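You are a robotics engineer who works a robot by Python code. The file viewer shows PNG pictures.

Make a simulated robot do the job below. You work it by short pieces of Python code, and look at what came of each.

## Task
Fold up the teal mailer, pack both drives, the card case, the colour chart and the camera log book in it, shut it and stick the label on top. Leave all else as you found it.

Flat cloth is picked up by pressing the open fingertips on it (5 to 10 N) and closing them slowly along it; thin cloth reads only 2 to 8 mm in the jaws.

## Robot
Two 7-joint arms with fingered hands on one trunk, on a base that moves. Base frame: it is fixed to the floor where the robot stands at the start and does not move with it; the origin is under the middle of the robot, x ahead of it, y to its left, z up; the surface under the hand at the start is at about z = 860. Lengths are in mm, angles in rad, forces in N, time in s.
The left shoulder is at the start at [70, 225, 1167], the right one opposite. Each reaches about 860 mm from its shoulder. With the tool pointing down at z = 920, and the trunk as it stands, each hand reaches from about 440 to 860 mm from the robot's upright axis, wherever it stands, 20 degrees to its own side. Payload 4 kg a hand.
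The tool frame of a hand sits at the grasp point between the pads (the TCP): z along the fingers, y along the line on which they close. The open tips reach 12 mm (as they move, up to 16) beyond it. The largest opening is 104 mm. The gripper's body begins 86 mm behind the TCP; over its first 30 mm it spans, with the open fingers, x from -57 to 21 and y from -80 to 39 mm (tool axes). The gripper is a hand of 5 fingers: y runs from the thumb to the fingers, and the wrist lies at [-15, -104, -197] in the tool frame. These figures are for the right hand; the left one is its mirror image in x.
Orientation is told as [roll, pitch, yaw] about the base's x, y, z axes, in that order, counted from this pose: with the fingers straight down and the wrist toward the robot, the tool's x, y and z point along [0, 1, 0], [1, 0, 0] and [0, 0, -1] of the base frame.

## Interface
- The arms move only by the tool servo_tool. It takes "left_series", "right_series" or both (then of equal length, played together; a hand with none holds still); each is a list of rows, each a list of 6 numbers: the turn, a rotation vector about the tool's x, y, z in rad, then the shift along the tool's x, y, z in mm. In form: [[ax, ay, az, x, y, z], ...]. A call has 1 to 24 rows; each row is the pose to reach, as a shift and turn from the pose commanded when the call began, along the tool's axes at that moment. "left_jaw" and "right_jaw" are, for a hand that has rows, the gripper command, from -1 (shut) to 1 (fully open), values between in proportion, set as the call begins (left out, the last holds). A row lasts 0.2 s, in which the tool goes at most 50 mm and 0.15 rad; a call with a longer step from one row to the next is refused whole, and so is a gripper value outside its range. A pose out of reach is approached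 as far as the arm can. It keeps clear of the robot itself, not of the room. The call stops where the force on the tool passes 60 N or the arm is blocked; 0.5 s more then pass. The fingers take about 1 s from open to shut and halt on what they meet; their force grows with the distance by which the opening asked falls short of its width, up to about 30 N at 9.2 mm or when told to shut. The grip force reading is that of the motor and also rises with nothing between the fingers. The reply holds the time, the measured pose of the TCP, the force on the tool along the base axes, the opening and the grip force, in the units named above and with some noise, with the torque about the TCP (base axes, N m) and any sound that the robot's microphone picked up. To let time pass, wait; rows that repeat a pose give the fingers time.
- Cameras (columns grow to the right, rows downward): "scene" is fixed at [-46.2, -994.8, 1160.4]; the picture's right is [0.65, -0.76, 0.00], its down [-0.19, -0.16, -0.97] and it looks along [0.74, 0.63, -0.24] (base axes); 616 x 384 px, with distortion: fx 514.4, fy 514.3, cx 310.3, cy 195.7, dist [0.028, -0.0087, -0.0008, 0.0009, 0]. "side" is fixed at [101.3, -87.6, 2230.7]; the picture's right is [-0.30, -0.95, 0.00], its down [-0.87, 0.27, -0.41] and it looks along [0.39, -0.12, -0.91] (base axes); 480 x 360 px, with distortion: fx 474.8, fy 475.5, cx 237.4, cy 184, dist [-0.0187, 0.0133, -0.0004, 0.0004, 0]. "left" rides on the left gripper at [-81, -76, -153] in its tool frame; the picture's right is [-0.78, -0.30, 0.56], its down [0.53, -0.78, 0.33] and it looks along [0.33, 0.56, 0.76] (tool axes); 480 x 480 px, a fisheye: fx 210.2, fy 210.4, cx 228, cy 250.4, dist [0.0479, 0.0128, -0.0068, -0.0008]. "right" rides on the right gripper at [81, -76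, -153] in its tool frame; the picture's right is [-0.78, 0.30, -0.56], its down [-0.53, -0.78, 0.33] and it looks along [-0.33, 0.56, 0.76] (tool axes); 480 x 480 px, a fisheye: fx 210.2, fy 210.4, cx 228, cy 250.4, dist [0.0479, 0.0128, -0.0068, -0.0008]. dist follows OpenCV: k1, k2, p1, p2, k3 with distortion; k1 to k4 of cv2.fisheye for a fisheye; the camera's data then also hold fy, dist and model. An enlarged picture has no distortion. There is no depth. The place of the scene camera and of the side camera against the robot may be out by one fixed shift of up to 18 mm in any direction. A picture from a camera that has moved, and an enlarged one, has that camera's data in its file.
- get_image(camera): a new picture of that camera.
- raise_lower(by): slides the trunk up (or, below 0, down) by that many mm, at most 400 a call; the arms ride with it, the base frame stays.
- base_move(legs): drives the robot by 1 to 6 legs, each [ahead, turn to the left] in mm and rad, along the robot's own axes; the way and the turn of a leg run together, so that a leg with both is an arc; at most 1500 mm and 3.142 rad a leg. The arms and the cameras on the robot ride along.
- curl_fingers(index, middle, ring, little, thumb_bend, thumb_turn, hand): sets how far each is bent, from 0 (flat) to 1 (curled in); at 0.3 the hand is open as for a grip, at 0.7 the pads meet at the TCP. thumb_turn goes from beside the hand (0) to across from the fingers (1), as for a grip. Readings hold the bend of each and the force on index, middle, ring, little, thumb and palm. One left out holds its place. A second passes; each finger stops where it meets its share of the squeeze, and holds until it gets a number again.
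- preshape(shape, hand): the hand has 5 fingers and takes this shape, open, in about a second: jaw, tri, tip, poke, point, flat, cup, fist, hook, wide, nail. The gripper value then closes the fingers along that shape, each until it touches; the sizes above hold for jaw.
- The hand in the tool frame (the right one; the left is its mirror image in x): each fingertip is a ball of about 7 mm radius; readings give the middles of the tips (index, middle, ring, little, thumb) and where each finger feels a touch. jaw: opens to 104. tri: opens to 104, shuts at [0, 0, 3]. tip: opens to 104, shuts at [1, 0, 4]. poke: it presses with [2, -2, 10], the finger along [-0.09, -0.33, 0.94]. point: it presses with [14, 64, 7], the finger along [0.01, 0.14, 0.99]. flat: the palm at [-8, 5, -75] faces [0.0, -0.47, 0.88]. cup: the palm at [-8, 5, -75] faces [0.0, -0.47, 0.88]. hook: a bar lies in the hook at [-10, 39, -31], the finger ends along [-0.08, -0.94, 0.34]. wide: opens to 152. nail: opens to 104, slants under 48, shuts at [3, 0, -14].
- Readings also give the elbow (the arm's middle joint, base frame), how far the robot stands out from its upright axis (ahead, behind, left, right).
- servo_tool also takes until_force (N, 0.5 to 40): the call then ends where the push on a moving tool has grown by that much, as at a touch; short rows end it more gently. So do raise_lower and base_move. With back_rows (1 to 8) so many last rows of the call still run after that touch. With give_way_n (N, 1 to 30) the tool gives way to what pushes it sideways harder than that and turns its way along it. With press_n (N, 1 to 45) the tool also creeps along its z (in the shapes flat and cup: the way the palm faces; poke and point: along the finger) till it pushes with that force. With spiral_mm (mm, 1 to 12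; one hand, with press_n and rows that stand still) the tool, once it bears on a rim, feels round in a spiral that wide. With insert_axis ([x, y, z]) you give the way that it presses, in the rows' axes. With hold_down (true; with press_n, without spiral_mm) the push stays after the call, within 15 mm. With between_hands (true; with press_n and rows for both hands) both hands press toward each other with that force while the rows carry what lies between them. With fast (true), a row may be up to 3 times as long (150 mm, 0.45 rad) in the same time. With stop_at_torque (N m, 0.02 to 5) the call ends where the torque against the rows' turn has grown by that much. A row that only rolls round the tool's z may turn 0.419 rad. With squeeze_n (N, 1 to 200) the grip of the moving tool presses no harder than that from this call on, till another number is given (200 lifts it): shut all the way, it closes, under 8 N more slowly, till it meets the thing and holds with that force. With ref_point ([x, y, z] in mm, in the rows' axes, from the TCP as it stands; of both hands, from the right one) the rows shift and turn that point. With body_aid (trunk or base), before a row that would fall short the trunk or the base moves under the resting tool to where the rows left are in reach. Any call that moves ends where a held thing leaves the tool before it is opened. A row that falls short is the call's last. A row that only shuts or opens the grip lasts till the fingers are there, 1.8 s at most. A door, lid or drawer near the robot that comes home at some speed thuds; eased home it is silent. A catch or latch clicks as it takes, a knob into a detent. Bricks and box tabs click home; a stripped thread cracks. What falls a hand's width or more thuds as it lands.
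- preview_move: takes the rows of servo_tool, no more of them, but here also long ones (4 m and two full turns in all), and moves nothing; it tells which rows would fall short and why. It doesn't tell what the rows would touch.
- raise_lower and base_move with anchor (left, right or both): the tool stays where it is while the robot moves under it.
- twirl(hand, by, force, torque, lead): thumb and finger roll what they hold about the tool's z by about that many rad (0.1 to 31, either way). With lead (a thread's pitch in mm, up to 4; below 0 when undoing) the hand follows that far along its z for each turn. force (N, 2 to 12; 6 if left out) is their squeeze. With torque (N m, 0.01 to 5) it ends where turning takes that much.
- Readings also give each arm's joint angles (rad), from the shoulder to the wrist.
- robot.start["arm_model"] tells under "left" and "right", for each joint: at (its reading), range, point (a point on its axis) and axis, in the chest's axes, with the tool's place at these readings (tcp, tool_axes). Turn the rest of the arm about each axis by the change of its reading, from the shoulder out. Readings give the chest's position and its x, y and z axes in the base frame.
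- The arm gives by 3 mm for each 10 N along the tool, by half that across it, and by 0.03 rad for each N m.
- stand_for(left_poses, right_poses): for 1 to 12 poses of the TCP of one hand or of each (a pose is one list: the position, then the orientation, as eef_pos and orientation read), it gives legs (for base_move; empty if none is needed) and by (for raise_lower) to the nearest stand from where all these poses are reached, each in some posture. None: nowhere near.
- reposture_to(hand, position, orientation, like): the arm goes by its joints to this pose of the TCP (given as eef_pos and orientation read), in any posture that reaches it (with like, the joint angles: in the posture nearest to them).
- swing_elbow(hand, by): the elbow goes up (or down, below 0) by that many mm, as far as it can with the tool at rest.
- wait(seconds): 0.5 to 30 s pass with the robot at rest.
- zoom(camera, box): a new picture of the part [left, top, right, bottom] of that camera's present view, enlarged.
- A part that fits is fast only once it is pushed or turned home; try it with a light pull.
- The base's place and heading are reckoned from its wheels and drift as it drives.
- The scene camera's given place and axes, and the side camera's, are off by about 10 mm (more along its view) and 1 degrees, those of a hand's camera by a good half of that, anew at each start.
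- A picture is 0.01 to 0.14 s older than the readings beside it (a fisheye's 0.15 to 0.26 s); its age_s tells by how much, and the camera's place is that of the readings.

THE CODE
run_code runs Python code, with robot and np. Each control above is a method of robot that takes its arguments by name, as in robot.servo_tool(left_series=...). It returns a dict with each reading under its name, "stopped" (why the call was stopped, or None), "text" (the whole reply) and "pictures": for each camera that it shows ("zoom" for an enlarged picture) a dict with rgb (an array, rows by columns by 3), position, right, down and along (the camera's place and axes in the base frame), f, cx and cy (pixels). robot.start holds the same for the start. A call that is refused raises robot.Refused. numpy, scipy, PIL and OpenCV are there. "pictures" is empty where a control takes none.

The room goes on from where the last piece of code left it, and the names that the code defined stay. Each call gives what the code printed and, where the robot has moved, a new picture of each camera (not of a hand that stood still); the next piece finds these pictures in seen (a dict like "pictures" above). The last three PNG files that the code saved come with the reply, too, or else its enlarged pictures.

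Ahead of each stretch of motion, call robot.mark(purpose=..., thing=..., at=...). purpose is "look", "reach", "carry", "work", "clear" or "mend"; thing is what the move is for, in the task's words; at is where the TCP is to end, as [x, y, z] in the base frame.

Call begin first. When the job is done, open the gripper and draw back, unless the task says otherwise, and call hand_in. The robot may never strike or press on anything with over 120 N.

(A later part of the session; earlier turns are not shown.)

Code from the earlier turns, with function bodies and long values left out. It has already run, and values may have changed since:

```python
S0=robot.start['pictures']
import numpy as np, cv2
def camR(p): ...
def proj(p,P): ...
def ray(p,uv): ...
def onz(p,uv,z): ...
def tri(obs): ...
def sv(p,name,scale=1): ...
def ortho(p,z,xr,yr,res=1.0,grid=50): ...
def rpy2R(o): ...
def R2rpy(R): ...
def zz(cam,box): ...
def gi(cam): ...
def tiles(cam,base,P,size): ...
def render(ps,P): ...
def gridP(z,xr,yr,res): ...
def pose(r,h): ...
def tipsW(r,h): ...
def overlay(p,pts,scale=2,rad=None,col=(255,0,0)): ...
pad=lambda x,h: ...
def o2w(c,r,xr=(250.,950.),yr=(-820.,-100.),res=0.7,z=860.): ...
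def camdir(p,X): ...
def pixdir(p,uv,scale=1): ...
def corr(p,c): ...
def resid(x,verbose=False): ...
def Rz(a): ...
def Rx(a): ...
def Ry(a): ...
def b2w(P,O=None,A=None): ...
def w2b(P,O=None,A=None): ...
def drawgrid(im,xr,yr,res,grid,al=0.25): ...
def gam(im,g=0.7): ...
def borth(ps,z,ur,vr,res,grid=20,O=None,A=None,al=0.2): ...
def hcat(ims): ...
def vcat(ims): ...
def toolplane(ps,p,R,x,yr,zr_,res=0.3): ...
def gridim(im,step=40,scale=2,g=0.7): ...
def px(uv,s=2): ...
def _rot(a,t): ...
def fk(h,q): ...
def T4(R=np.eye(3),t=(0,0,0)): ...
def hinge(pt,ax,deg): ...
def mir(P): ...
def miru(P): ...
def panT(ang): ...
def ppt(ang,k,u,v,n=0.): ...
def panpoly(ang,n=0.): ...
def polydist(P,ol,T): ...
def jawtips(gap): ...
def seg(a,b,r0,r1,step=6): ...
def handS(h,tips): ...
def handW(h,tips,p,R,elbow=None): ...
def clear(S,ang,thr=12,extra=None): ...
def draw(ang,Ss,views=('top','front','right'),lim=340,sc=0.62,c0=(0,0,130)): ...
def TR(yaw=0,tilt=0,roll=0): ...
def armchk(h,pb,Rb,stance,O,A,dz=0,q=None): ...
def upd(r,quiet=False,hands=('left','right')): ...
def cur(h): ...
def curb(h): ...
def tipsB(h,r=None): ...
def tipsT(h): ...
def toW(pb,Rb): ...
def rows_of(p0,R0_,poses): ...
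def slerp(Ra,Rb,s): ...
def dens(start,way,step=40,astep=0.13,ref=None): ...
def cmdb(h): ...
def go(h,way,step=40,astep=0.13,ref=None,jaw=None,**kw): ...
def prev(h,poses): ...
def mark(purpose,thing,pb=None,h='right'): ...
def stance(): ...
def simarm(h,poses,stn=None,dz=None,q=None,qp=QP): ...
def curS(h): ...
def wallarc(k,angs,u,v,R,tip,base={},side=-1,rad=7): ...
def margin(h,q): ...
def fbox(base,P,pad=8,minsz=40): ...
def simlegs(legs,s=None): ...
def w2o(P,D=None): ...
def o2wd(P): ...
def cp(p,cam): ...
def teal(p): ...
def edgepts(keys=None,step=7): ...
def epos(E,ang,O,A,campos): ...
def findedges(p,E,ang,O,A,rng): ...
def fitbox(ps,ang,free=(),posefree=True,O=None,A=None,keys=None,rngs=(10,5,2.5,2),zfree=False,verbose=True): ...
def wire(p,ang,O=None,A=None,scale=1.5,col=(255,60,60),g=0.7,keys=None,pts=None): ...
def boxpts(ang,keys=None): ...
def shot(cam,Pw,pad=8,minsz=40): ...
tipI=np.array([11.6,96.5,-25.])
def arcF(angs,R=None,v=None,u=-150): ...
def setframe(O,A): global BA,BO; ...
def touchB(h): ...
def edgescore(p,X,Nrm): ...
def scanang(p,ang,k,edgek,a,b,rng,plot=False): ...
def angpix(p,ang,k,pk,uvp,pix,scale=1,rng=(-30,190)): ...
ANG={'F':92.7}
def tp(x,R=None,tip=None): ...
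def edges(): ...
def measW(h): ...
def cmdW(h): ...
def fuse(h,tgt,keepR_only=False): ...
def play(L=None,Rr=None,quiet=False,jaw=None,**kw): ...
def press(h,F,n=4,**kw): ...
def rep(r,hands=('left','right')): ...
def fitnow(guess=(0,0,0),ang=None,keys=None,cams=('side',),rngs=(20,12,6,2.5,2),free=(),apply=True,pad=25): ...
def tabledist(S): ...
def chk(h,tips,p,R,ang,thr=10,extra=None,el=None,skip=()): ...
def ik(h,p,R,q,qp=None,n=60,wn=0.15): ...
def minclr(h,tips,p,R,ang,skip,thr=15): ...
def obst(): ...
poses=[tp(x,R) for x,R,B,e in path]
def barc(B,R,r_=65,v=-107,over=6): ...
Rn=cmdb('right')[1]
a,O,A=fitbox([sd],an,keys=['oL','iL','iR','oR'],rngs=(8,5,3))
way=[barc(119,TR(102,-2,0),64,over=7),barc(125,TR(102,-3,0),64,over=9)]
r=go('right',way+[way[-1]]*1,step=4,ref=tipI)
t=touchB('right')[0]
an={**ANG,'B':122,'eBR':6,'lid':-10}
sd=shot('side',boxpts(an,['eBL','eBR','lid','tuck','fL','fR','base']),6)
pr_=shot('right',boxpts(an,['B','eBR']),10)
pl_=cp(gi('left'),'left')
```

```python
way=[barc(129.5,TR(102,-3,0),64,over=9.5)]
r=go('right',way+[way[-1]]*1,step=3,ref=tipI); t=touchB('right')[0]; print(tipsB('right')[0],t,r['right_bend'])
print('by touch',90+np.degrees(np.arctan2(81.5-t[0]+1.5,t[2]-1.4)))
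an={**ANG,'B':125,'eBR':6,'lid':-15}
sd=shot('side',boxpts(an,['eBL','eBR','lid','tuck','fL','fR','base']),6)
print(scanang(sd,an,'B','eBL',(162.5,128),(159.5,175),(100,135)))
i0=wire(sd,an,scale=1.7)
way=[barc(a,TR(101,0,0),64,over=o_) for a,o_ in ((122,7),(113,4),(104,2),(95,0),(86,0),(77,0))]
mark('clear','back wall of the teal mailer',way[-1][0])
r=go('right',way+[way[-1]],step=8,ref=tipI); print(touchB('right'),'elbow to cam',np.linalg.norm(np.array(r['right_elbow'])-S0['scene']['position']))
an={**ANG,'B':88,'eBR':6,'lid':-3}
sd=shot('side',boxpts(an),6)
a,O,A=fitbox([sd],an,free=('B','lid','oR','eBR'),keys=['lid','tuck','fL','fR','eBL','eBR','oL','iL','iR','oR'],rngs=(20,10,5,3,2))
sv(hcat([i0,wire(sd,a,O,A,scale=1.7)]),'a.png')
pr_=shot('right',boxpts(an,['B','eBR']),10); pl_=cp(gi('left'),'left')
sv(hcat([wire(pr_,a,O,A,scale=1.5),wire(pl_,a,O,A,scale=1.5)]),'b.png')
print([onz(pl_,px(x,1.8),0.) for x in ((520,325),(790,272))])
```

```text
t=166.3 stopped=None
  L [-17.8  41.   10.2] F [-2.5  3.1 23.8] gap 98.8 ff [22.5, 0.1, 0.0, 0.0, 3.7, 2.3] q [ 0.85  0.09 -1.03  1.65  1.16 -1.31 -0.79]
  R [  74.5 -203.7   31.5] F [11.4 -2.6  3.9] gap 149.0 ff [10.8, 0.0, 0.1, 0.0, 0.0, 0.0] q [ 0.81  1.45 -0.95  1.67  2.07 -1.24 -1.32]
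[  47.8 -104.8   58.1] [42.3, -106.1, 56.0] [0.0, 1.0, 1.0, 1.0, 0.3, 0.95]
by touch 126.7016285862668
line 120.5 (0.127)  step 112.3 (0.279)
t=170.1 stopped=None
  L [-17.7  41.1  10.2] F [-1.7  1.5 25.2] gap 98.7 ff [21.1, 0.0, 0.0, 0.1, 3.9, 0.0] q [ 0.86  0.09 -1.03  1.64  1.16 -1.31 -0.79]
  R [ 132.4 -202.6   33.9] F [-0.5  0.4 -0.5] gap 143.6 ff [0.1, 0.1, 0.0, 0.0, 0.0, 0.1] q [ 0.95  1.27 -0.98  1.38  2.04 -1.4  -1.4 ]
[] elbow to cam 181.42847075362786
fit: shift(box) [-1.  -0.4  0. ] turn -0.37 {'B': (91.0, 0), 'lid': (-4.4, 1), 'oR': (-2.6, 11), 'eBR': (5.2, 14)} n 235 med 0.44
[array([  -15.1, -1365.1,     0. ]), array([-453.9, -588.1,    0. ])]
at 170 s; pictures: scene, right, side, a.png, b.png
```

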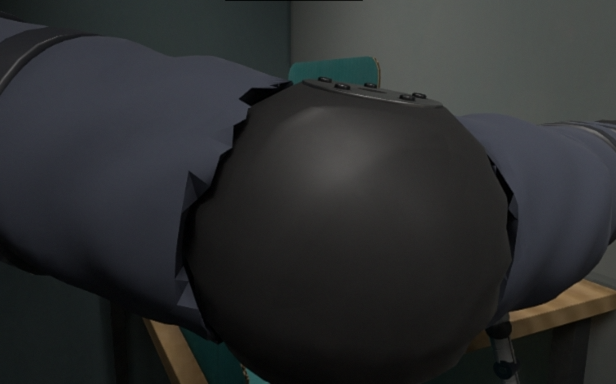

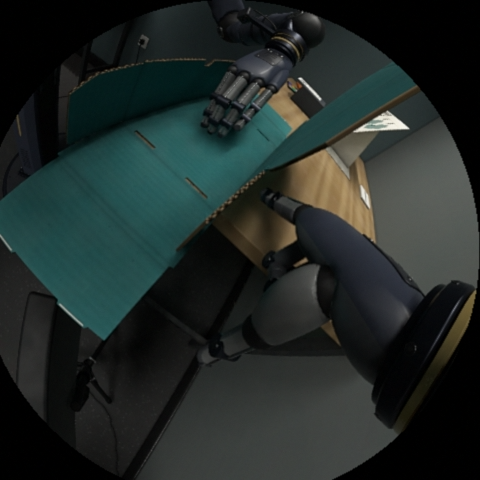

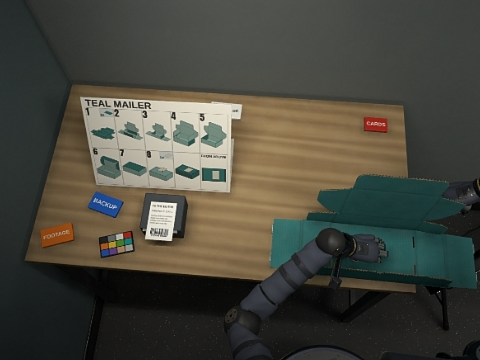

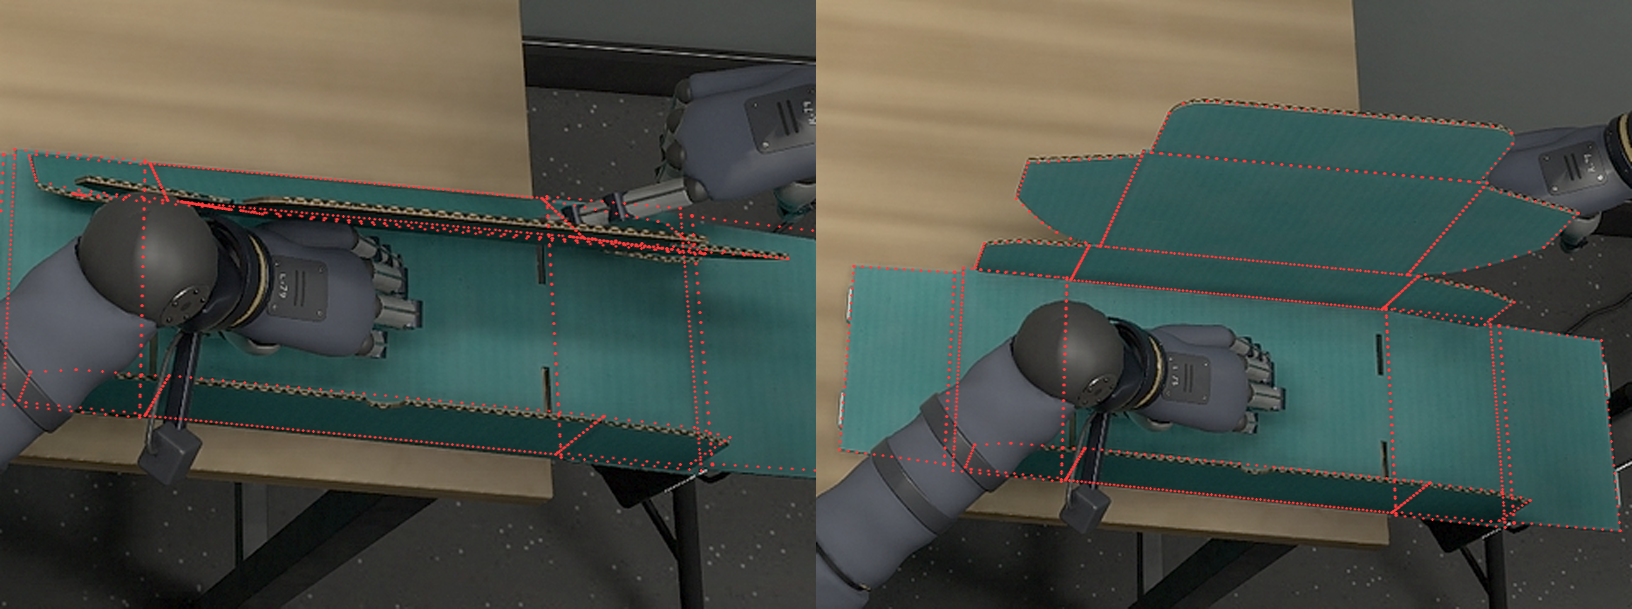

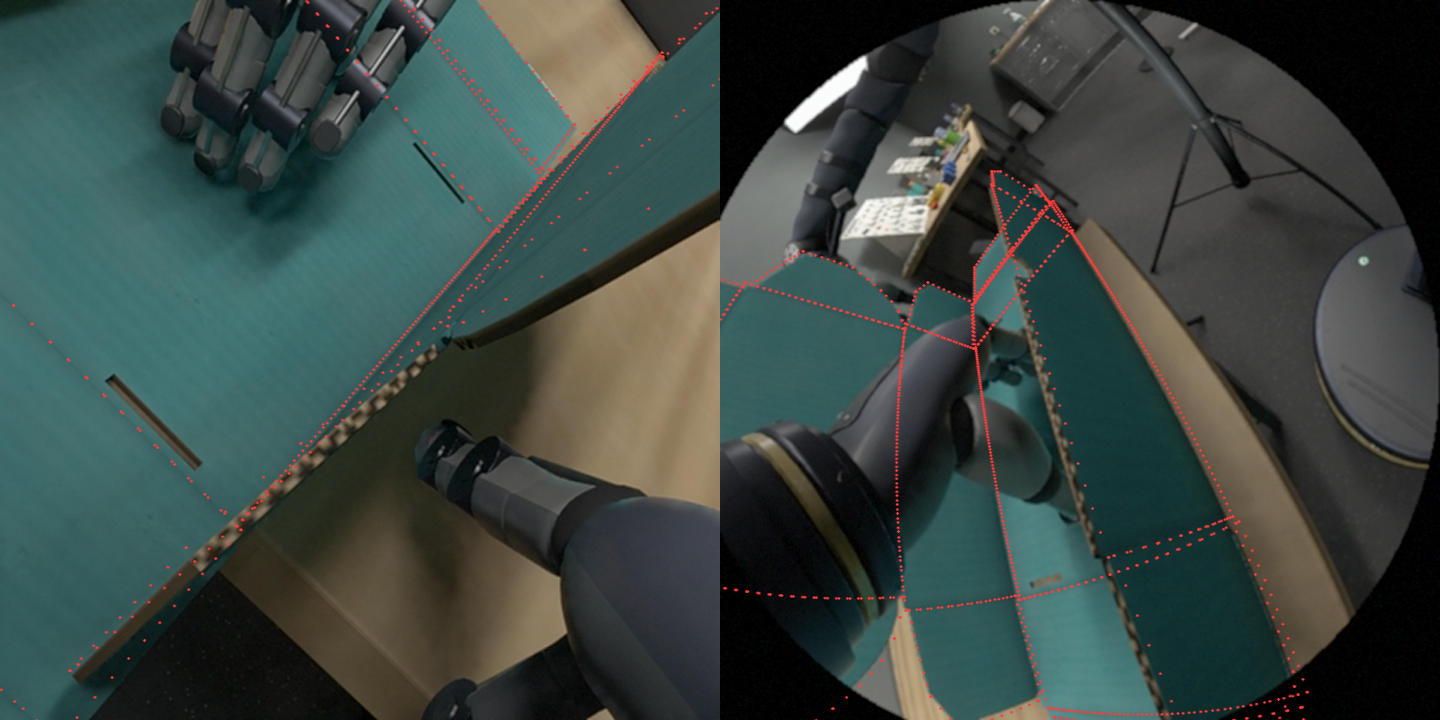

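```python
setframe(O,A); ANG.update(B=90.5,lid=-4,eBR=5,oR=-2.5)
tipsQ=tipsT('right'); tipsQ[0]=tipI; print(tipsQ)
def eararc(k,angs,Rs,lever=60,hgt=54,tip=None,base=None):
    base=ANG if base is None else base; su=1 if k[1]=='B' else -1; sv_=1 if k[2]=='L' else -1
    return [tp(ppt({**base,k:a},k,su*(81.5+hgt),sv_*(123.3+lever),-8.4),R,tip) for a,R in zip(angs,Rs)]
aB=np.array([-3,8,22,36,50,64,78,92,105,118]); RB=[TR(y,-2,0) for y in np.linspace(104,82,len(aB))]
pB=eararc('eBR',aB,RB)
Sl=curS('left')
for a,(p,R),(q,e,el) in zip(aB,pB,simarm('right',pB)): print(a,(p+R@tipI).round(),np.array2string(q,precision=1),round(e),chk('right',tipsQ,p,R,{**ANG,'eBR':max(a,5)},12,Sl,el,skip=[('index_tip','eBR')])[:4])
aF=np.array([-8,6,20,34,48,62,76,90,103,116,124]); RFs=[TR(y,-2,0) for y in np.linspace(66,84,len(aF))]
pF=eararc('eFR',aF,RFs)
for a,(p,R),(q,e,el) in zip(aF,pF,simarm('right',pF)): print(a,(p+R@tipI).round(),np.array2string(q,precision=1),round(e),chk('right',tipsQ,p,R,{**ANG,'eBR':90,'eFR':max(a,0)},12,Sl,el,skip=[('index_tip','eFR')])[:4])
print(prev('right',pB+pF))
```

```text
[[ 11.6  96.5 -25. ]
 [-10.2  -6.5 -58.1]
 [-24.   -9.7 -63.8]
 [-36.5  -9.7 -66.9]
 [  5.4 -60.1   1.8]]
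-3 [  93. -183.   55.] [ 0.9  1.4 -0.9  1.3  2.1 -1.5 -1.6] 0 [(10.2, 'index', 'eBR')]
8 [  81. -184.   55.] [ 0.8  1.4 -0.9  1.4  2.1 -1.4 -1.5] 0 [(2.0, 'index', 'eBR')]
22 [  66. -182.   55.] [ 0.8  1.5 -0.9  1.5  2.2 -1.3 -1.5] 0 [(3.6, 'index', 'eBR')]
36 [  53. -177.   55.] [ 0.7  1.6 -1.   1.6  2.2 -1.2 -1.5] 0 [(5.0, 'index', 'eBR')]
50 [  40. -168.   55.] [ 0.7  1.7 -1.   1.7  2.2 -1.1 -1.4] 0 [(6.2, 'index', 'eBR')]
64 [  31. -157.   55.] [ 0.7  1.7 -1.   1.8  2.2 -1.1 -1.4] 0 [(7.1, 'index', 'eBR')]
78 [  24. -144.   55.] [ 0.7  1.7 -1.1  1.9  2.2 -1.  -1.3] 0 [(7.6, 'index', 'eBR')]
92 [  21. -130.   55.] [ 0.8  1.7 -1.1  1.9  2.2 -0.9 -1.2] 0 [(7.8, 'index', 'eBR')]
105 [  21. -116.   55.] [ 0.8  1.7 -1.1  2.   2.1 -0.9 -1.1] 0 [(7.7, 'index', 'eBR')]
118 [  24. -103.   55.] [ 0.8  1.7 -1.1  2.   2.1 -0.8 -1. ] 0 [(7.3, 'index', 'eBR'), (9.9, 'little', 'fR')]
-8 [ -96. -182.   56.] [ 0.9  2.3 -1.6  2.4  2.4 -0.5 -1.4] 0 [(11.3, 'index', 'eFR')]
6 [ -81. -184.   55.] [ 0.9  2.2 -1.5  2.3  2.3 -0.6 -1.3] 0 [(3.6, 'index', 'eFR')]
20 [ -66. -183.   55.] [ 0.9  2.2 -1.5  2.3  2.3 -0.6 -1.3] 0 [(5.2, 'index', 'eFR')]
34 [ -52. -178.   54.] [ 0.9  2.1 -1.5  2.2  2.3 -0.7 -1.3] 0 [(6.4, 'index', 'eFR')]
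48 [ -40. -170.   54.] [ 0.9  2.1 -1.4  2.2  2.3 -0.7 -1.2] 0 [(7.3, 'index', 'eFR')]
62 [ -30. -159.   53.] [ 0.9  2.  -1.4  2.2  2.2 -0.7 -1.2] 0 [(7.8, 'index', 'eFR')]
76 [ -23. -146.   53.] [ 0.9  2.  -1.3  2.2  2.2 -0.7 -1.2] 0 [(7.9, 'index', 'eFR')]
90 [ -19. -132.   53.] [ 0.8  1.9 -1.3  2.1  2.2 -0.7 -1.1] 0 [(7.6, 'index', 'eFR')]
103 [ -19. -118.   52.] [ 0.8  1.9 -1.2  2.1  2.1 -0.7 -1.1] 0 [(7.0, 'index', 'eFR')]
116 [ -21. -105.   53.] [ 0.8  1.8 -1.2  2.2  2.1 -0.8 -1. ] 0 [(6.1, 'index', 'eFR')]
124 [-25. -97.  53.] [ 0.8  1.8 -1.2  2.2  2.1 -0.8 -1. ] 0 [(5.5, 'index', 'eFR')]
every row is in reach
right fingertips at the last pose, as now bent (base frame): [[300.0, -641.0, 911.0], [270.0, -740.0, 949.0], [281.0, -750.0, 954.0], [291.0, -755.0, 958.0], [230.0, -781.0, 891.0]]
at 170 s; pictures: scene, side
```

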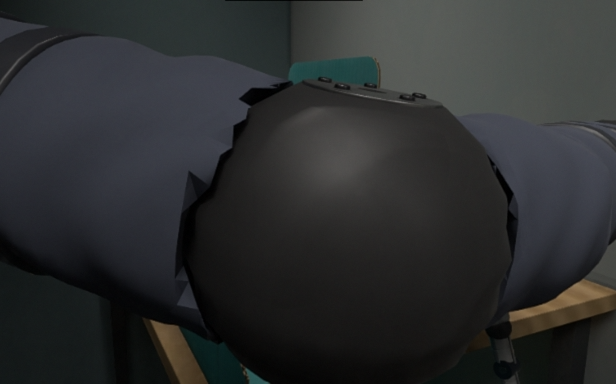

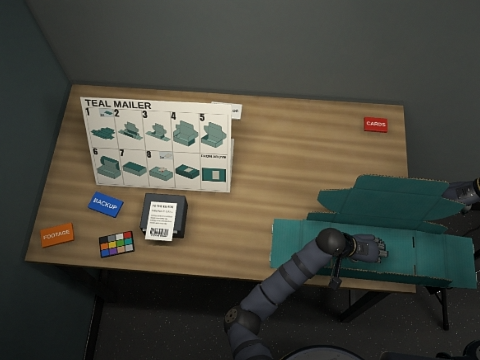

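```python
for c in ('left','right'):
    b=cp(gi(c),c); print(c,proj(b,cp(S0['scene'],'scene')['position']),proj(b,cp(S0['scene'],'scene')['position']-[0,0,400]))
print([round(np.linalg.norm(b2w(el)-S0['scene']['position'])) for q,e,el in simarm('right',pB+pF)])
sv(gam(zz('left',[150,0,330,130])['rgb'],.55),'a.png',1.6)
```

```text
left [131.    6.4] [245.   88.7]
right [-10000. -10000.] [-10000. -10000.]
[150, 130, 110, 98, 93, 93, 94, 94, 94, 93, 236, 218, 198, 180, 162, 146, 132, 121, 113, 106, 103]
at 170 s; pictures: a.png
```

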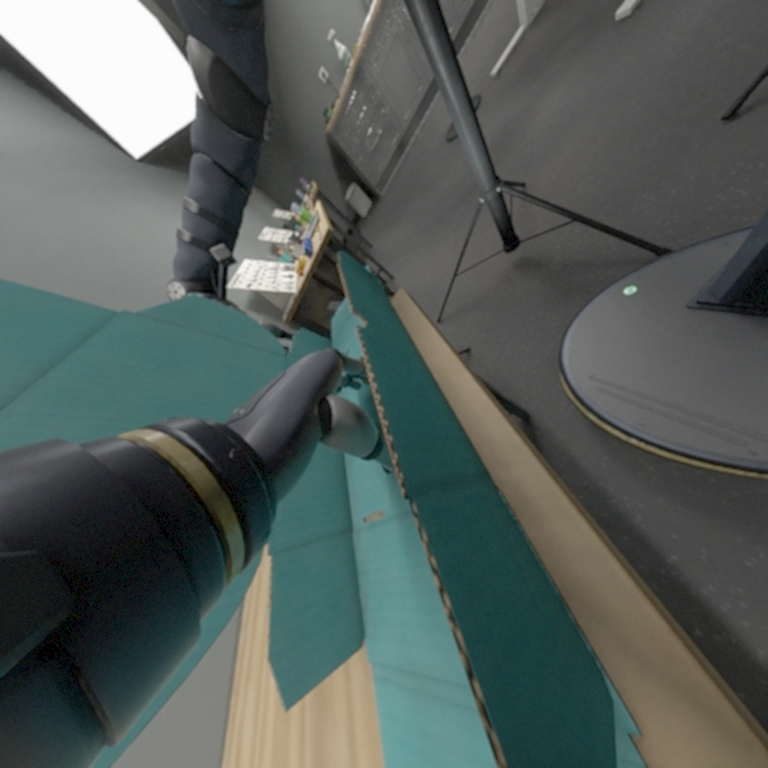

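```python
mark('work','back right ear of the teal mailer',pB[-1][0])
r=go('right',[(*tp((100,-150,58),TR(103,-1,0)),25),(*pB[0],20)]+pB[1:]+[pB[-1]],step=16,ref=tipI); print(tipsB('right')[0],touchB('right'))
def earang(k,p,rng,an=None):
    su=1 if k[1]=='B' else -1; s=1 if k[2]=='L' else -1
    return scanang(p,an or ANG,k,k,(su*161.5,s*145),(su*159.5,s*175),rng)
sd=shot('side',boxpts({**ANG,'eBR':100},['eBR','eFR']),8); print(earang('eBR',sd,(90,140)))
i0=wire(sd,{**ANG,'eBR':118},scale=1.5)
r=go('right',[tp((22,-125,55),TR(81,-2,0)),tp((10,-160,56),TR(79,-2,0))],step=18,ref=tipI)
sd=shot('side',boxpts({**ANG,'eBR':100},['eBR','eFR']),8); print(earang('eBR',sd,(60,120)))
sv(hcat([i0,wire(sd,{**ANG,'eBR':90},scale=1.5)]),'a.png')
```

```text
t=175.0 stopped=None
  L [-16.9  41.5  10.2] F [-1.5  1.7 25.1] gap 98.8 ff [21.0, 0.0, 0.0, 0.0, 3.8, 0.0] q [ 0.86  0.09 -1.03  1.64  1.16 -1.31 -0.79]
  R [  21.7 -201.    33.1] F [-0.4 -0.1  0.4] gap 137.7 ff [0.8, 0.0, 0.0, 0.0, 0.0, 0.0] q [ 0.71  1.71 -1.02  2.    2.08 -0.85 -1.02]
[  28.5 -109.3   48.8] [[33.5, -102.9, 46.9], None, None, None, None]
line 121.2 (0.175)  step 117.7 (0.210)
t=177.2 stopped=None
  L [-16.9  41.6  10.1] F [-1.1  1.9 25.4] gap 98.8 ff [20.9, 0.1, 0.0, 0.1, 4.1, 0.0] q [ 0.86  0.09 -1.03  1.64  1.16 -1.31 -0.79]
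  R [   2.7 -256.7   36.6] F [ 0.  -0.1  1.2] gap 141.4 ff [0.1, 0.0, 0.0, 0.0, 0.0, 0.0] q [ 0.73  1.88 -1.16  1.99  2.28 -0.81 -1.25]
line 67.0 (0.085)  step 67.8 (0.200)
at 177 s; pictures: scene, right, side, a.png
```

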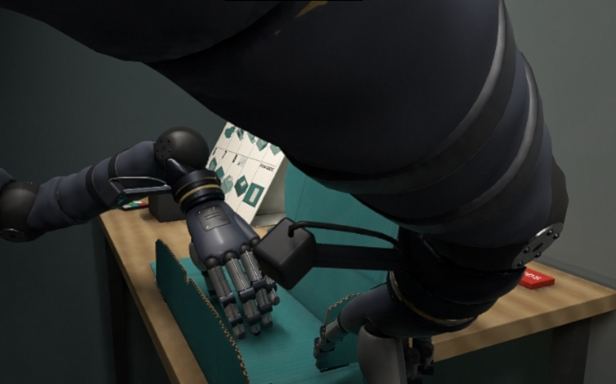

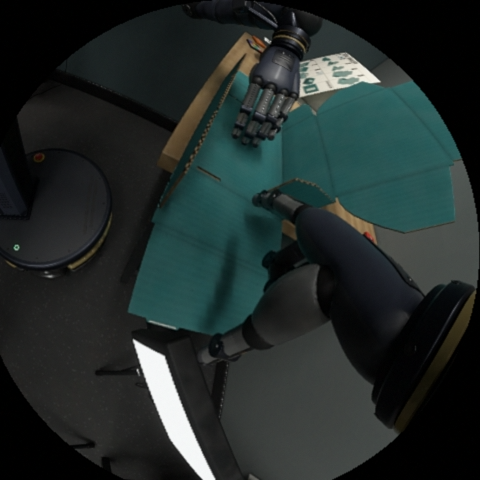

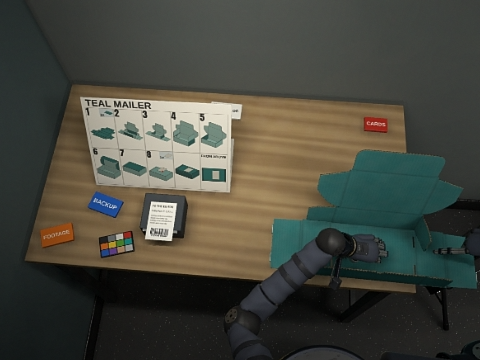

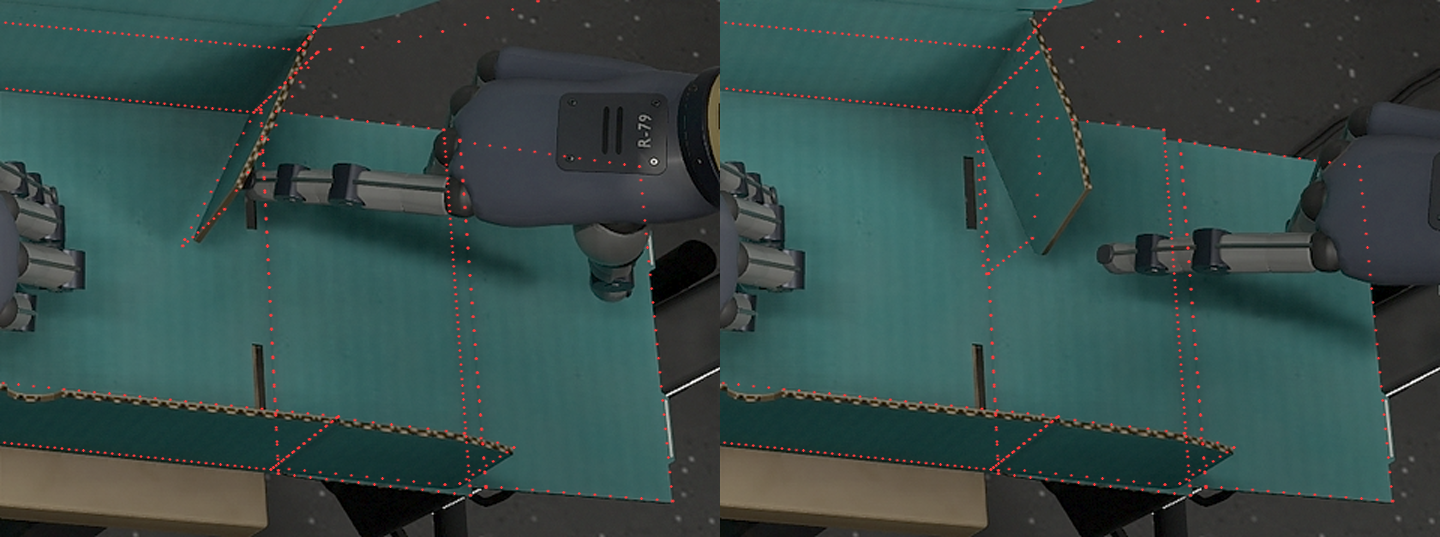

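```python
def meas(an,free=('B','lid'),keys=('lid','tuck','fL','fR','eBL','oL','iL','iR','oR'),rngs=(20,10,5,3,2),pose=True,pad=12):
    sd=shot('side',boxpts(an),pad); a,O,A=fitbox([sd],an,free=free,keys=list(keys),rngs=rngs,posefree=pose); return a,O,A,sd
ANG['eBR']=67
a,O,A,sd=meas({**ANG,'B':83},free=('B','lid','oR','tuck'))
sdF=shot('side',boxpts(a,['F','eFR']),8); print('F',scanang(sdF,{},'F','F',(-165,-20),(-165,-120),(70,110)))
i0=wire(sd,a,O,A,scale=1.7)
upd(robot.wait(seconds=6),True)
a,O,A,sd=meas(a,free=('B','lid','oR','tuck'))
sdF=shot('side',boxpts(a,['F','eFR','eBR']),8); print('F',scanang(sdF,{},'F','F',(-165,-20),(-165,-120),(70,110)),'eBR',earang('eBR',sdF,(40,100),a))
sv(hcat([i0,wire(sd,a,O,A,scale=1.7)]),'a.png')
```

```text
fit: shift(box) [ 0.4 -0.4  0. ] turn 0.01 {'B': (77.8, 0), 'lid': (-5.0, 1), 'oR': (-2.8, 17), 'tuck': (1.3, 48)} n 216 med 0.37
F line 91.5 (0.199)  step 78.7 (0.270)
fit: shift(box) [ 0.1 -0.3  0. ] turn -0.03 {'B': (77.7, 0), 'lid': (-4.9, 1), 'oR': (-2.7, 17), 'tuck': (1.3, 49)} n 218 med 0.35
F line 91.5 (0.199)  step 78.5 (0.270) eBR line 75.0 (0.044)  step 79.2 (0.238)
at 183 s; pictures: scene, side, a.png
```

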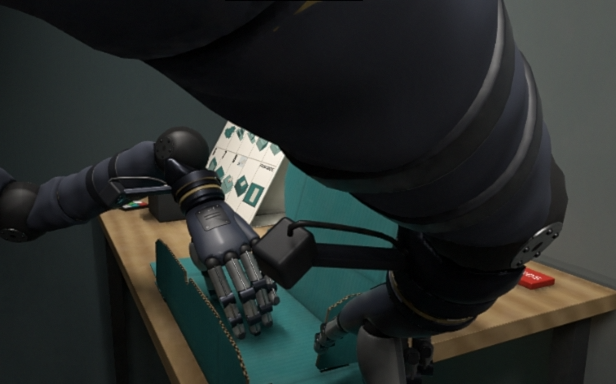

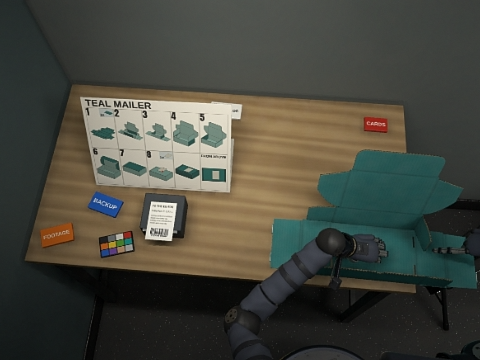

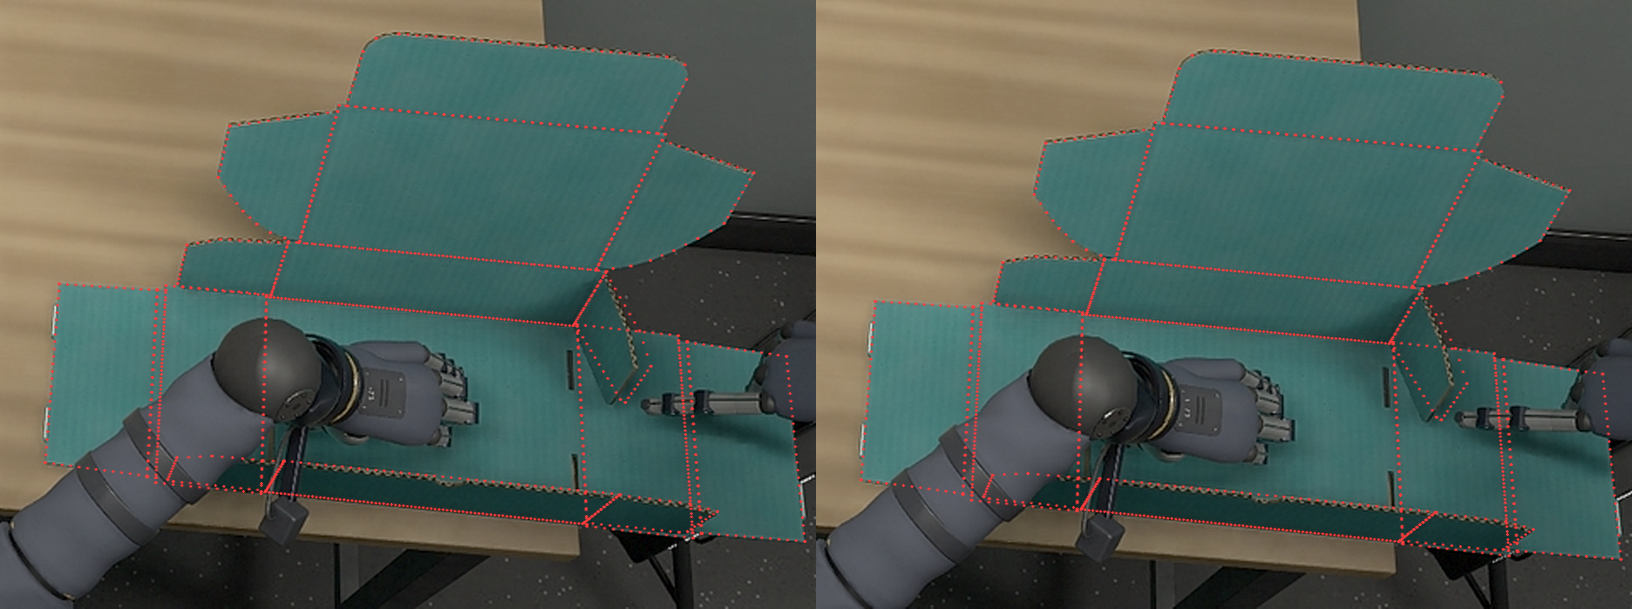

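```python
setframe(O,A); ANG.update(B=77.7,lid=-5,eBR=77,oR=-2.7,F=91.5,tuck=0)
aF=np.array([-10,5,20,35,50,65,80,95,110,123]); RFs=[TR(y,-2,0) for y in np.linspace(66,84,len(aF))]
pF=eararc('eFR',aF,RFs,lever=58,hgt=56)
app=[tp((-25,-208,58),TR(74,-2,0)),tp((-80,-224,58),TR(68,-2,0)),tp((-100,-208,58),TR(66,-2,0))]
pa=dens(cmdb('right'),app+[pF[0]],step=30,ref=tipI); print(prev('right',pa+pF))
for p,R in pa: print((p+R@tipI).round(),chk('right',tipsQ,p,R,ANG,12,{**curS('left'),**obst()})[:3])
mark('reach','front right ear of the teal mailer',pF[0][0])
r=play(Rr=pa,quiet=True); print(tipsB('right')[0])
mark('work','front right ear of the teal mailer',pF[-1][0])
r=go('right',pF[1:]+[pF[-1]],step=18,ref=tipI); print(tipsB('right')[0],touchB('right'))
sd=shot('side',boxpts({**ANG,'eFR':100},['eBR','eFR']),8); print(earang('eFR',sd,(90,140)))
i0=wire(sd,{**ANG,'eFR':120},scale=1.5)
r=go('right',[tp((-18,-122,57),TR(85,-2,0)),tp((-12,-165,58),TR(86,-2,0))],step=18,ref=tipI)
sd=shot('side',boxpts({**ANG,'eFR':100},['eBR','eFR']),8); print(earang('eFR',sd,(60,120)))
sv(hcat([i0,wire(sd,{**ANG,'eFR':85},scale=1.5)]),'a.png')
```

```text
every row is in reach
right fingertips at the last pose, as now bent (base frame): [[298.0, -642.0, 915.0], [267.0, -742.0, 951.0], [278.0, -751.0, 956.0], [289.0, -757.0, 960.0], [227.0, -783.0, 893.0]]
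[  -2. -175.   57.] []
[ -13. -192.   58.] []
[ -25. -208.   58.] []
[ -43. -213.   58.] []
[ -62. -219.   58.] []
[ -80. -224.   58.] []
[-100. -208.   58.] []
[ -98. -179.   58.] [(9.9, 'index_tip', 'eFR')]
[ -95.1 -178.9   58.4]
t=189.2 stopped=None
  L [-16.8  40.4  11.6] F [-1.   2.2 24.9] gap 99.0 ff [20.9, 0.1, 0.0, 0.0, 4.3, 0.0] q [ 0.86  0.09 -1.03  1.64  1.16 -1.31 -0.79]
  R [ -29.3 -197.8   33.3] F [ 0.5 -0.3  0. ] gap 151.6 ff [0.7, 0.0, 0.1, 0.0, 0.0, 0.1] q [ 0.64  1.85 -1.05  2.16  2.14 -0.73 -1.08]
[-32.  -92.5  63.1] [[-34.0, -84.1, 63.0], None, None, None, None]
line 126.8 (0.115)  step 121.6 (0.197)
t=191.6 stopped=None
  L [-16.7  40.4  11.6] F [-1.2  1.8 25.2] gap 99.0 ff [20.4, 0.0, 0.0, 0.0, 4.5, 0.0] q [ 0.86  0.09 -1.03  1.64  1.16 -1.31 -0.79]
  R [  -6.3 -262.5   36.6] F [-0.2  0.3 -0.5] gap 143.7 ff [0.0, 0.0, 0.0, 0.1, 0.0, 0.1] q [ 0.7   1.88 -1.13  1.97  2.33 -0.88 -1.39]
line 84.5 (0.230)  step 90.5 (0.231)
at 192 s; pictures: scene, right, side, a.png
```

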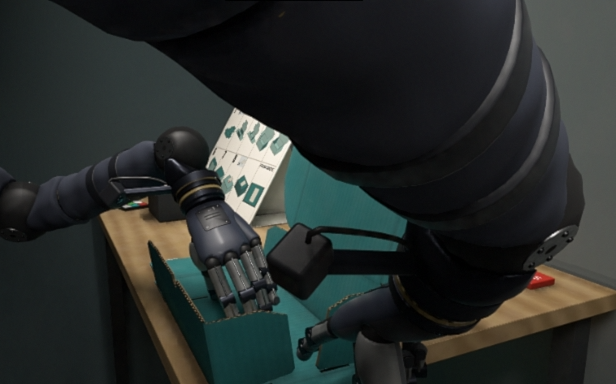

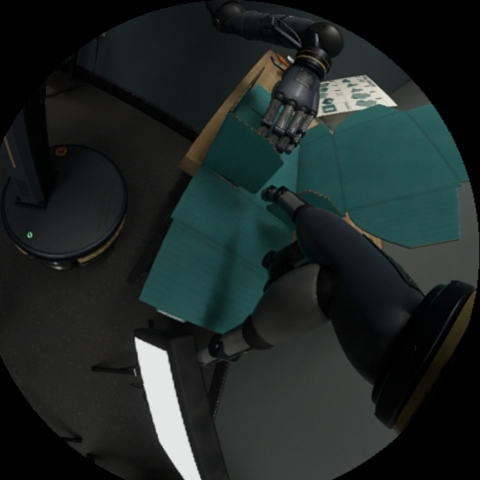

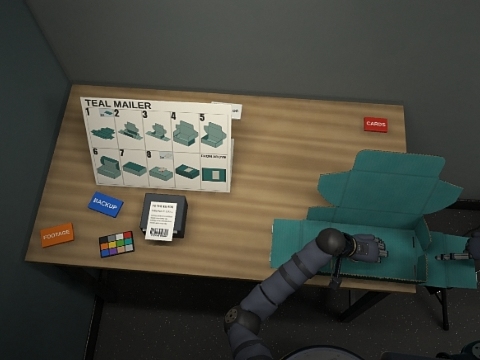

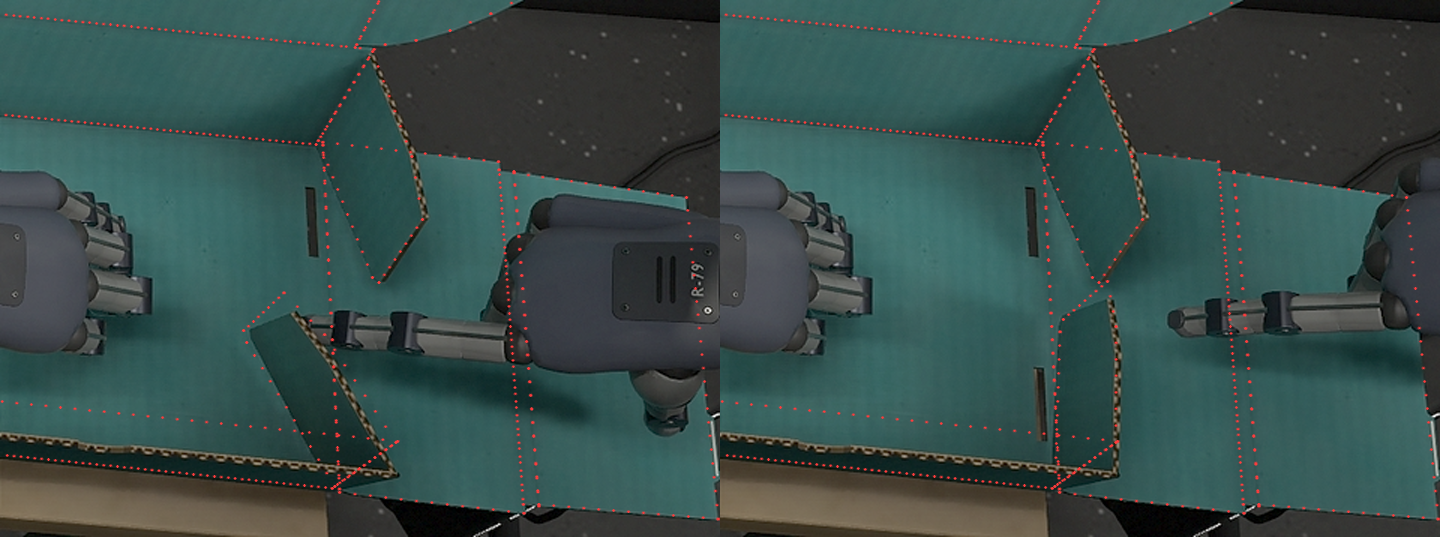

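```python
sdF=shot('side',boxpts(ANG,['F','eFR','eBR']),8); print('F',scanang(sdF,{},'F','F',(-165,-20),(-165,-120),(70,110)))
ANG.update(F=80,eFR=86)
def jv(gap): return float(np.clip(gap/52-1,-1,1))
def ftip(gap,h='right'): t=jawtips(gap)[1].copy(); t[0]=0; return t
def sidepose(v,z,tilt,gap,sg=-1,u=-10):
    "middle fingertip at (|v|=v, z) on side sg (-1 right, +1 left); thumb line at u"
    R=TR(-90*sg,tilt,0); return (np.array([u,sg*v,z])-R@ftip(gap),R)
def raisept(th,r): a=np.radians(th); return 126.5+r*np.cos(a)+8.6*np.sin(a), 1.4+r*np.sin(a)-8.6*np.cos(a)
def rollpt(psi,d):
    a=np.radians(psi); a1=min(a,np.pi/2)*1.0 if False else a/2
    pv,pz=126.5-7*np.sin(a1),84.4+7*np.cos(a1)
    return pv-d*np.sin(a)+8.5*np.cos(a), pz+d*np.cos(a)+8.5*np.sin(a)
def angside(th,psi,k='R'): return {'o'+k:th,'s'+k:psi/2,'i'+k:psi/2}
planA=[(-4,160,40,8),(8,159,40,8),(20,157,39,8),(32,155,38,8),(44,153,36,8),(56,151,34,30),(68,149,31,55),(79,148,28,66),(89,147,26,66)]
planB=[(15,56,25,66),(30,56,25,66),(45,56,25,66),(60,56,25,66),(75,56,25,66),(90,56,25,66)]
planC=[(103,56,22,64),(115,56,18,60),(135,56,10,48),(155,56,4,33),(170,55,0,20),(180,55,0,10)]
Sl={**curS('left'),**obst()}; allp=[]
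def show(tag,p,R,gap,an,sg=-1,ex=None):
    h='right' if sg<0 else 'left'; th=p+R@jawtips(gap)[4]
    k='R' if sg<0 else 'L'
    print(tag,'thumb',th.round(),chk(h,jawtips(gap),p,R,an,10,ex,skip=[(f+'_tip','i'+k) for f in('index','middle','ring')])[:5])
for th,r_,t,g in planA:
    p,R=sidepose(*raisept(th,r_),t,g); allp.append((p,R)); show(('A',th),p,R,g,{**ANG,**angside(th,0)},ex=Sl)
for psi,d,t,g in planB+planC:
    p,R=sidepose(*rollpt(psi,d),t,g); allp.append((p,R)); show(('B',psi),p,R,g,{**ANG,'F':88,'B':88,'eFR':90,'eBR':90,**angside(90,psi)},ex=Sl)
print([(np.array2string(q,precision=1),round(e)) for q,e,el in simarm('right',allp)][::3])
print(prev('right',allp))
print([clear(curS('left'),{**ANG,**angside(90,psi)},25)[3:5] for psi in (70,90,110)])
```

```text
F line 81.5 (0.227)  step 77.8 (0.245)
('A', -4) thumb [ -10. -304.  -32.] [(-6.1, 'index', 'iR'), (-5.3, 'middle', 'iR'), (-2.1, 'little_tip', 'iR'), (-2.0, 'ring', 'iR')]
('A', 8) thumb [ -10. -303.    1.] [(-6.8, 'index', 'iR'), (-6.0, 'middle', 'iR'), (-4.0, 'little_tip', 'iR'), (-3.0, 'ring', 'iR'), (8.6, 'little', 'iR')]
('A', 20) thumb [ -10. -296.   33.] [(-7.9, 'index', 'iR'), (-7.2, 'middle', 'iR'), (-6.2, 'little_tip', 'iR'), (-4.5, 'ring', 'iR'), (6.1, 'little', 'iR')]
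('A', 32) thumb [ -10. -281.   63.] [(-9.3, 'index', 'iR'), (-8.8, 'middle', 'iR'), (-7.9, 'little_tip', 'iR'), (-6.4, 'ring', 'iR'), (3.5, 'little', 'iR')]
('A', 44) thumb [ -10. -262.   89.] [(-8.6, 'ring', 'iR'), (-8.1, 'middle', 'iR'), (-7.7, 'index', 'iR'), (-5.2, 'little_tip', 'iR'), (1.3, 'little', 'iR')]
('A', 56) thumb [ -10. -256.   98.] [(-8.7, 'index', 'iR'), (-8.7, 'ring', 'iR'), (-8.1, 'middle', 'iR'), (-2.3, 'little_tip', 'iR'), (2.0, 'little', 'iR')]
('A', 68) thumb [ -10. -251.  102.] [(-2.9, 'ring', 'iR'), (-2.8, 'middle', 'iR'), (-2.5, 'index', 'iR'), (2.9, 'little_tip', 'iR'), (6.4, 'little', 'iR')]
('A', 79) thumb [ -10. -235.  108.] [(0.7, 'middle', 'iR'), (1.2, 'ring', 'iR'), (1.4, 'index', 'iR'), (6.3, 'little_tip', 'iR')]
('A', 89) thumb [ -10. -211.  114.] [(2.5, 'middle', 'iR'), (3.4, 'index', 'iR'), (3.4, 'ring', 'iR'), (9.0, 'little_tip', 'iR')]
('B', 15) thumb [ -10. -193.  115.] [(5.5, 'middle', 'iR'), (6.8, 'index', 'iR'), (7.2, 'ring', 'iR')]
('B', 30) thumb [ -10. -178.  111.] [(8.2, 'middle', 'iR'), (9.7, 'index', 'iR')]
('B', 45) thumb [ -10. -164.  104.] []
('B', 60) thumb [ -10. -153.   93.] []
('B', 75) thumb [ -10. -144.   80.] [(9.5, 'thumb_tip', 'oR')]
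('B', 90) thumb [ -10. -140.   65.] [(4.8, 'thumb_tip', 'oR'), (8.0, 'thumb_tip', 'eFR')]
('B', 103) thumb [ -10. -138.   56.] [(3.5, 'thumb_tip', 'oR'), (6.7, 'thumb_tip', 'eFR'), (8.3, 'thumb', 'oR')]
('B', 115) thumb [ -10. -138.   51.] [(3.2, 'thumb_tip', 'oR'), (6.4, 'thumb_tip', 'eFR'), (7.5, 'thumb', 'oR')]
('B', 135) thumb [ -10. -137.   44.] [(1.8, 'thumb_tip', 'oR'), (5.0, 'thumb_tip', 'eFR'), (5.4, 'thumb', 'oR'), (8.6, 'thumb', 'eFR'), (9.3, 'middle', 'iR')]
('B', 155) thumb [ -10. -136.   37.] [(1.4, 'thumb_tip', 'oR'), (4.6, 'thumb', 'oR'), (4.6, 'thumb_tip', 'eFR'), (7.8, 'middle', 'iR'), (7.8, 'thumb', 'eFR')]
('B', 170) thumb [ -10. -137.   34.] [(1.7, 'thumb_tip', 'oR'), (4.7, 'thumb', 'oR'), (4.9, 'thumb_tip', 'eFR'), (5.1, 'little_tip', 'iR'), (6.3, 'middle', 'iR')]
('B', 180) thumb [ -10. -136.   30.] [(1.1, 'thumb_tip', 'oR'), (2.6, 'little_tip', 'iR'), (3.9, 'index_tip', 'eFR'), (4.3, 'index', 'iR'), (4.3, 'thumb_tip', 'eFR')]
[('[ 1.   1.6 -1.9  1.3  2.8 -1.5 -2.4]', 202), ('[ 1.7  1.9 -2.1  1.6  2.8 -1.4 -1.9]', 12), ('[ 1.4  1.9 -1.7  1.9  2.8 -1.2 -1.7]', 0), ('[ 1.2  1.8 -1.4  2.   2.7 -1.  -1.5]', 0), ('[ 1.1  1.8 -1.3  2.1  2.7 -0.8 -1.5]', 0), ('[ 0.9  1.7 -1.3  2.1  2.6 -0.7 -1.5]', 0), ('[ 0.8  1.6 -1.1  2.2  2.  -0.8 -0.9]', 0)]
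every row is in reach
right fingertips at the last pose, as now bent (base frame): [[332.0, -578.0, 918.0], [311.0, -681.0, 950.0], [323.0, -689.0, 955.0], [334.0, -694.0, 959.0], [276.0, -724.0, 890.0]]
[[(10.0, 'index', 'base'), (10.7, 'thumb', 'base')], [(10.0, 'index', 'base'), (10.7, 'thumb', 'base')], [(10.0, 'index', 'base'), (10.7, 'thumb', 'base')]]
at 192 s; pictures: scene, side, 385_zoom.png
```

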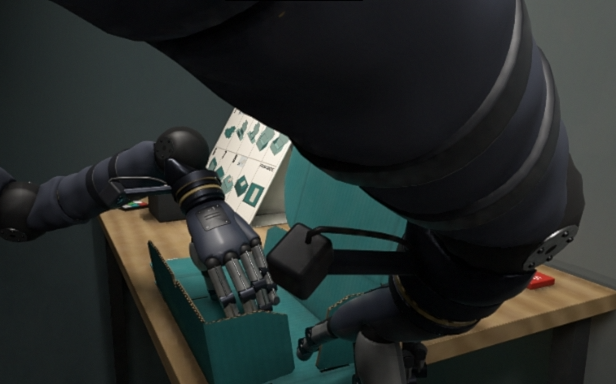

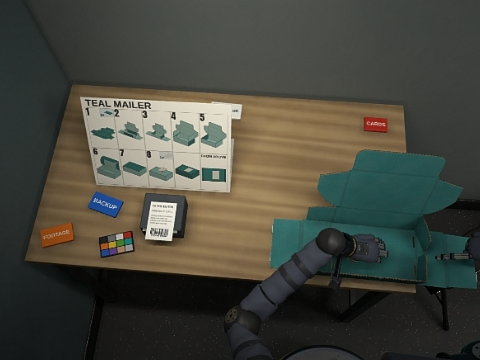

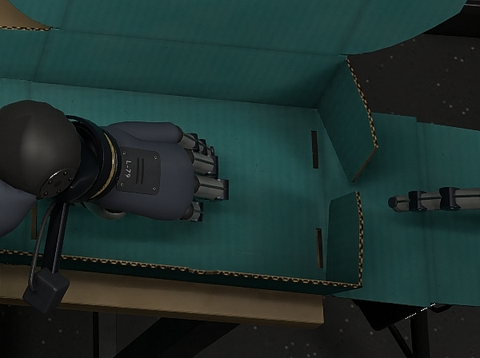

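```python
def rodA(th,r_,R,u=2,sg=-1): v,z=raisept(th,r_); return tp((u,sg*v,z),R)
Rr=TR(88,0,0)
app=[tp((-4,-250,55),TR(87,-2,0)),tp((2,-312,35),Rr),tp((2,-322,5),Rr),tp((2,-314,-26),Rr),(*tp((2,-288,-30),Rr),14)]
arc=[rodA(th,r_,TR(88,t,0)) for th,r_,t in ((-5,159,0),(3,157,1),(12,155,2),(22,153,4),(32,152,6),(42,151,8),(52,150,10),(62,149,12),(71,148,14),(79,148,16))]
pa=dens(cmdb('right'),app,step=32,ref=tipI)
for p,R in pa: print((p+R@tipI).round(),chk('right',tipsQ,p,R,ANG,20,obst())[:3])
for th,(p,R) in zip((-3,3,12,22,32,42,52,62,71,79),arc): print(th,chk('right',tipsQ,p,R,{**ANG,'oR':th},15,obst(),skip=[('index','iR'),('index_tip','iR')])[:3])
print(prev('right',pa+arc))
```

```text
[  -9. -193.   57.] []
[  -7. -222.   56.] []
[  -4. -250.   55.] []
[  -2. -271.   48.] []
[   0. -291.   42.] []
[   2. -312.   35.] []
[   2. -322.    5.] [(18.9, 'index_tip', 'iR')]
[   2. -318.  -10.] [(12.6, 'index_tip', 'iR')]
[   2. -314.  -26.] [(17.1, 'index_tip', 'iR'), (18.8, 'index', 'iR')]
[   2. -301.  -28.] [(9.1, 'index', 'iR'), (10.5, 'index_tip', 'iR')]
[   2. -288.  -30.] [(1.6, 'index', 'iR'), (10.8, 'index_tip', 'iR')]
-3 []
3 []
12 []
22 []
32 []
42 []
52 []
62 []
71 []
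79 []
every row is in reach
right fingertips at the last pose, as now bent (base frame): [[300.0, -713.0, 1004.0], [273.0, -820.0, 1007.0], [284.0, -830.0, 1011.0], [294.0, -836.0, 1015.0], [245.0, -844.0, 935.0]]
at 192 s; pictures: scene, side
```

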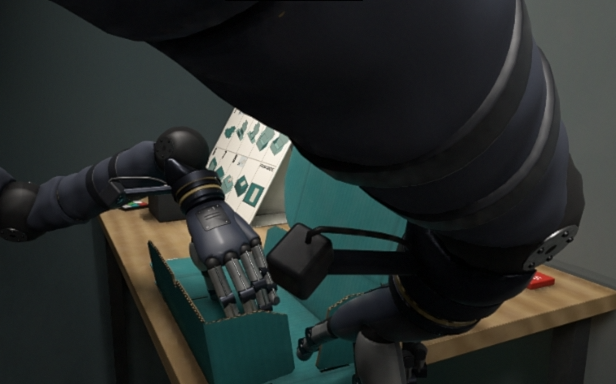

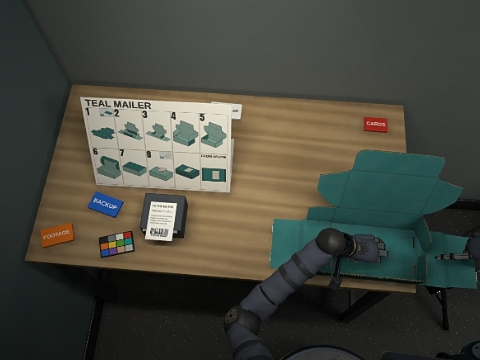

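```python
mark('reach','right side wall of the teal mailer',pa[-1][0])
r=play(Rr=pa,quiet=True); print(tipsB('right')[0],touchB('right'))
mark('work','right side wall of the teal mailer',arc[-1][0])
r=go('right',arc+[arc[-1]],step=30,ref=tipI); print(tipsB('right')[0],touchB('right'),r['right_bend'])
an={**ANG,**angside(76,6),'F':81.5}
sd=shot('side',boxpts(an,['oR','iR','eFR','eBR']),12); pr_=cp(gi('right'),'right'); sc=cp(gi('scene'),'scene')
sv(hcat([wire(sd,an,scale=1.7),wire(pr_,an,scale=1.5)]),'a.png')
```

```text
[   3.4 -288.2  -30.4] []
t=196.9 stopped=None
  L [-16.7  40.4  11.6] F [-0.5  1.9 24.1] gap 99.1 ff [20.6, 0.0, 0.0, 0.0, 4.2, 0.0] q [ 0.85  0.09 -1.04  1.64  1.16 -1.31 -0.79]
  R [  11.1 -249.2   93.4] F [ 0.4 -1.7 -0.3] gap 151.0 ff [0.6, 0.1, 0.0, 0.2, 0.1, 0.0] q [ 0.87  1.87 -1.22  1.82  2.71 -1.08 -1.67]
[   3.3 -160.3  153.5] [[7.2, -152.7, 155.9], None, None, None, None] [0.0, 1.0, 1.0, 1.0, 0.3, 0.95]
at 197 s; pictures: scene, right, side, a.png
```

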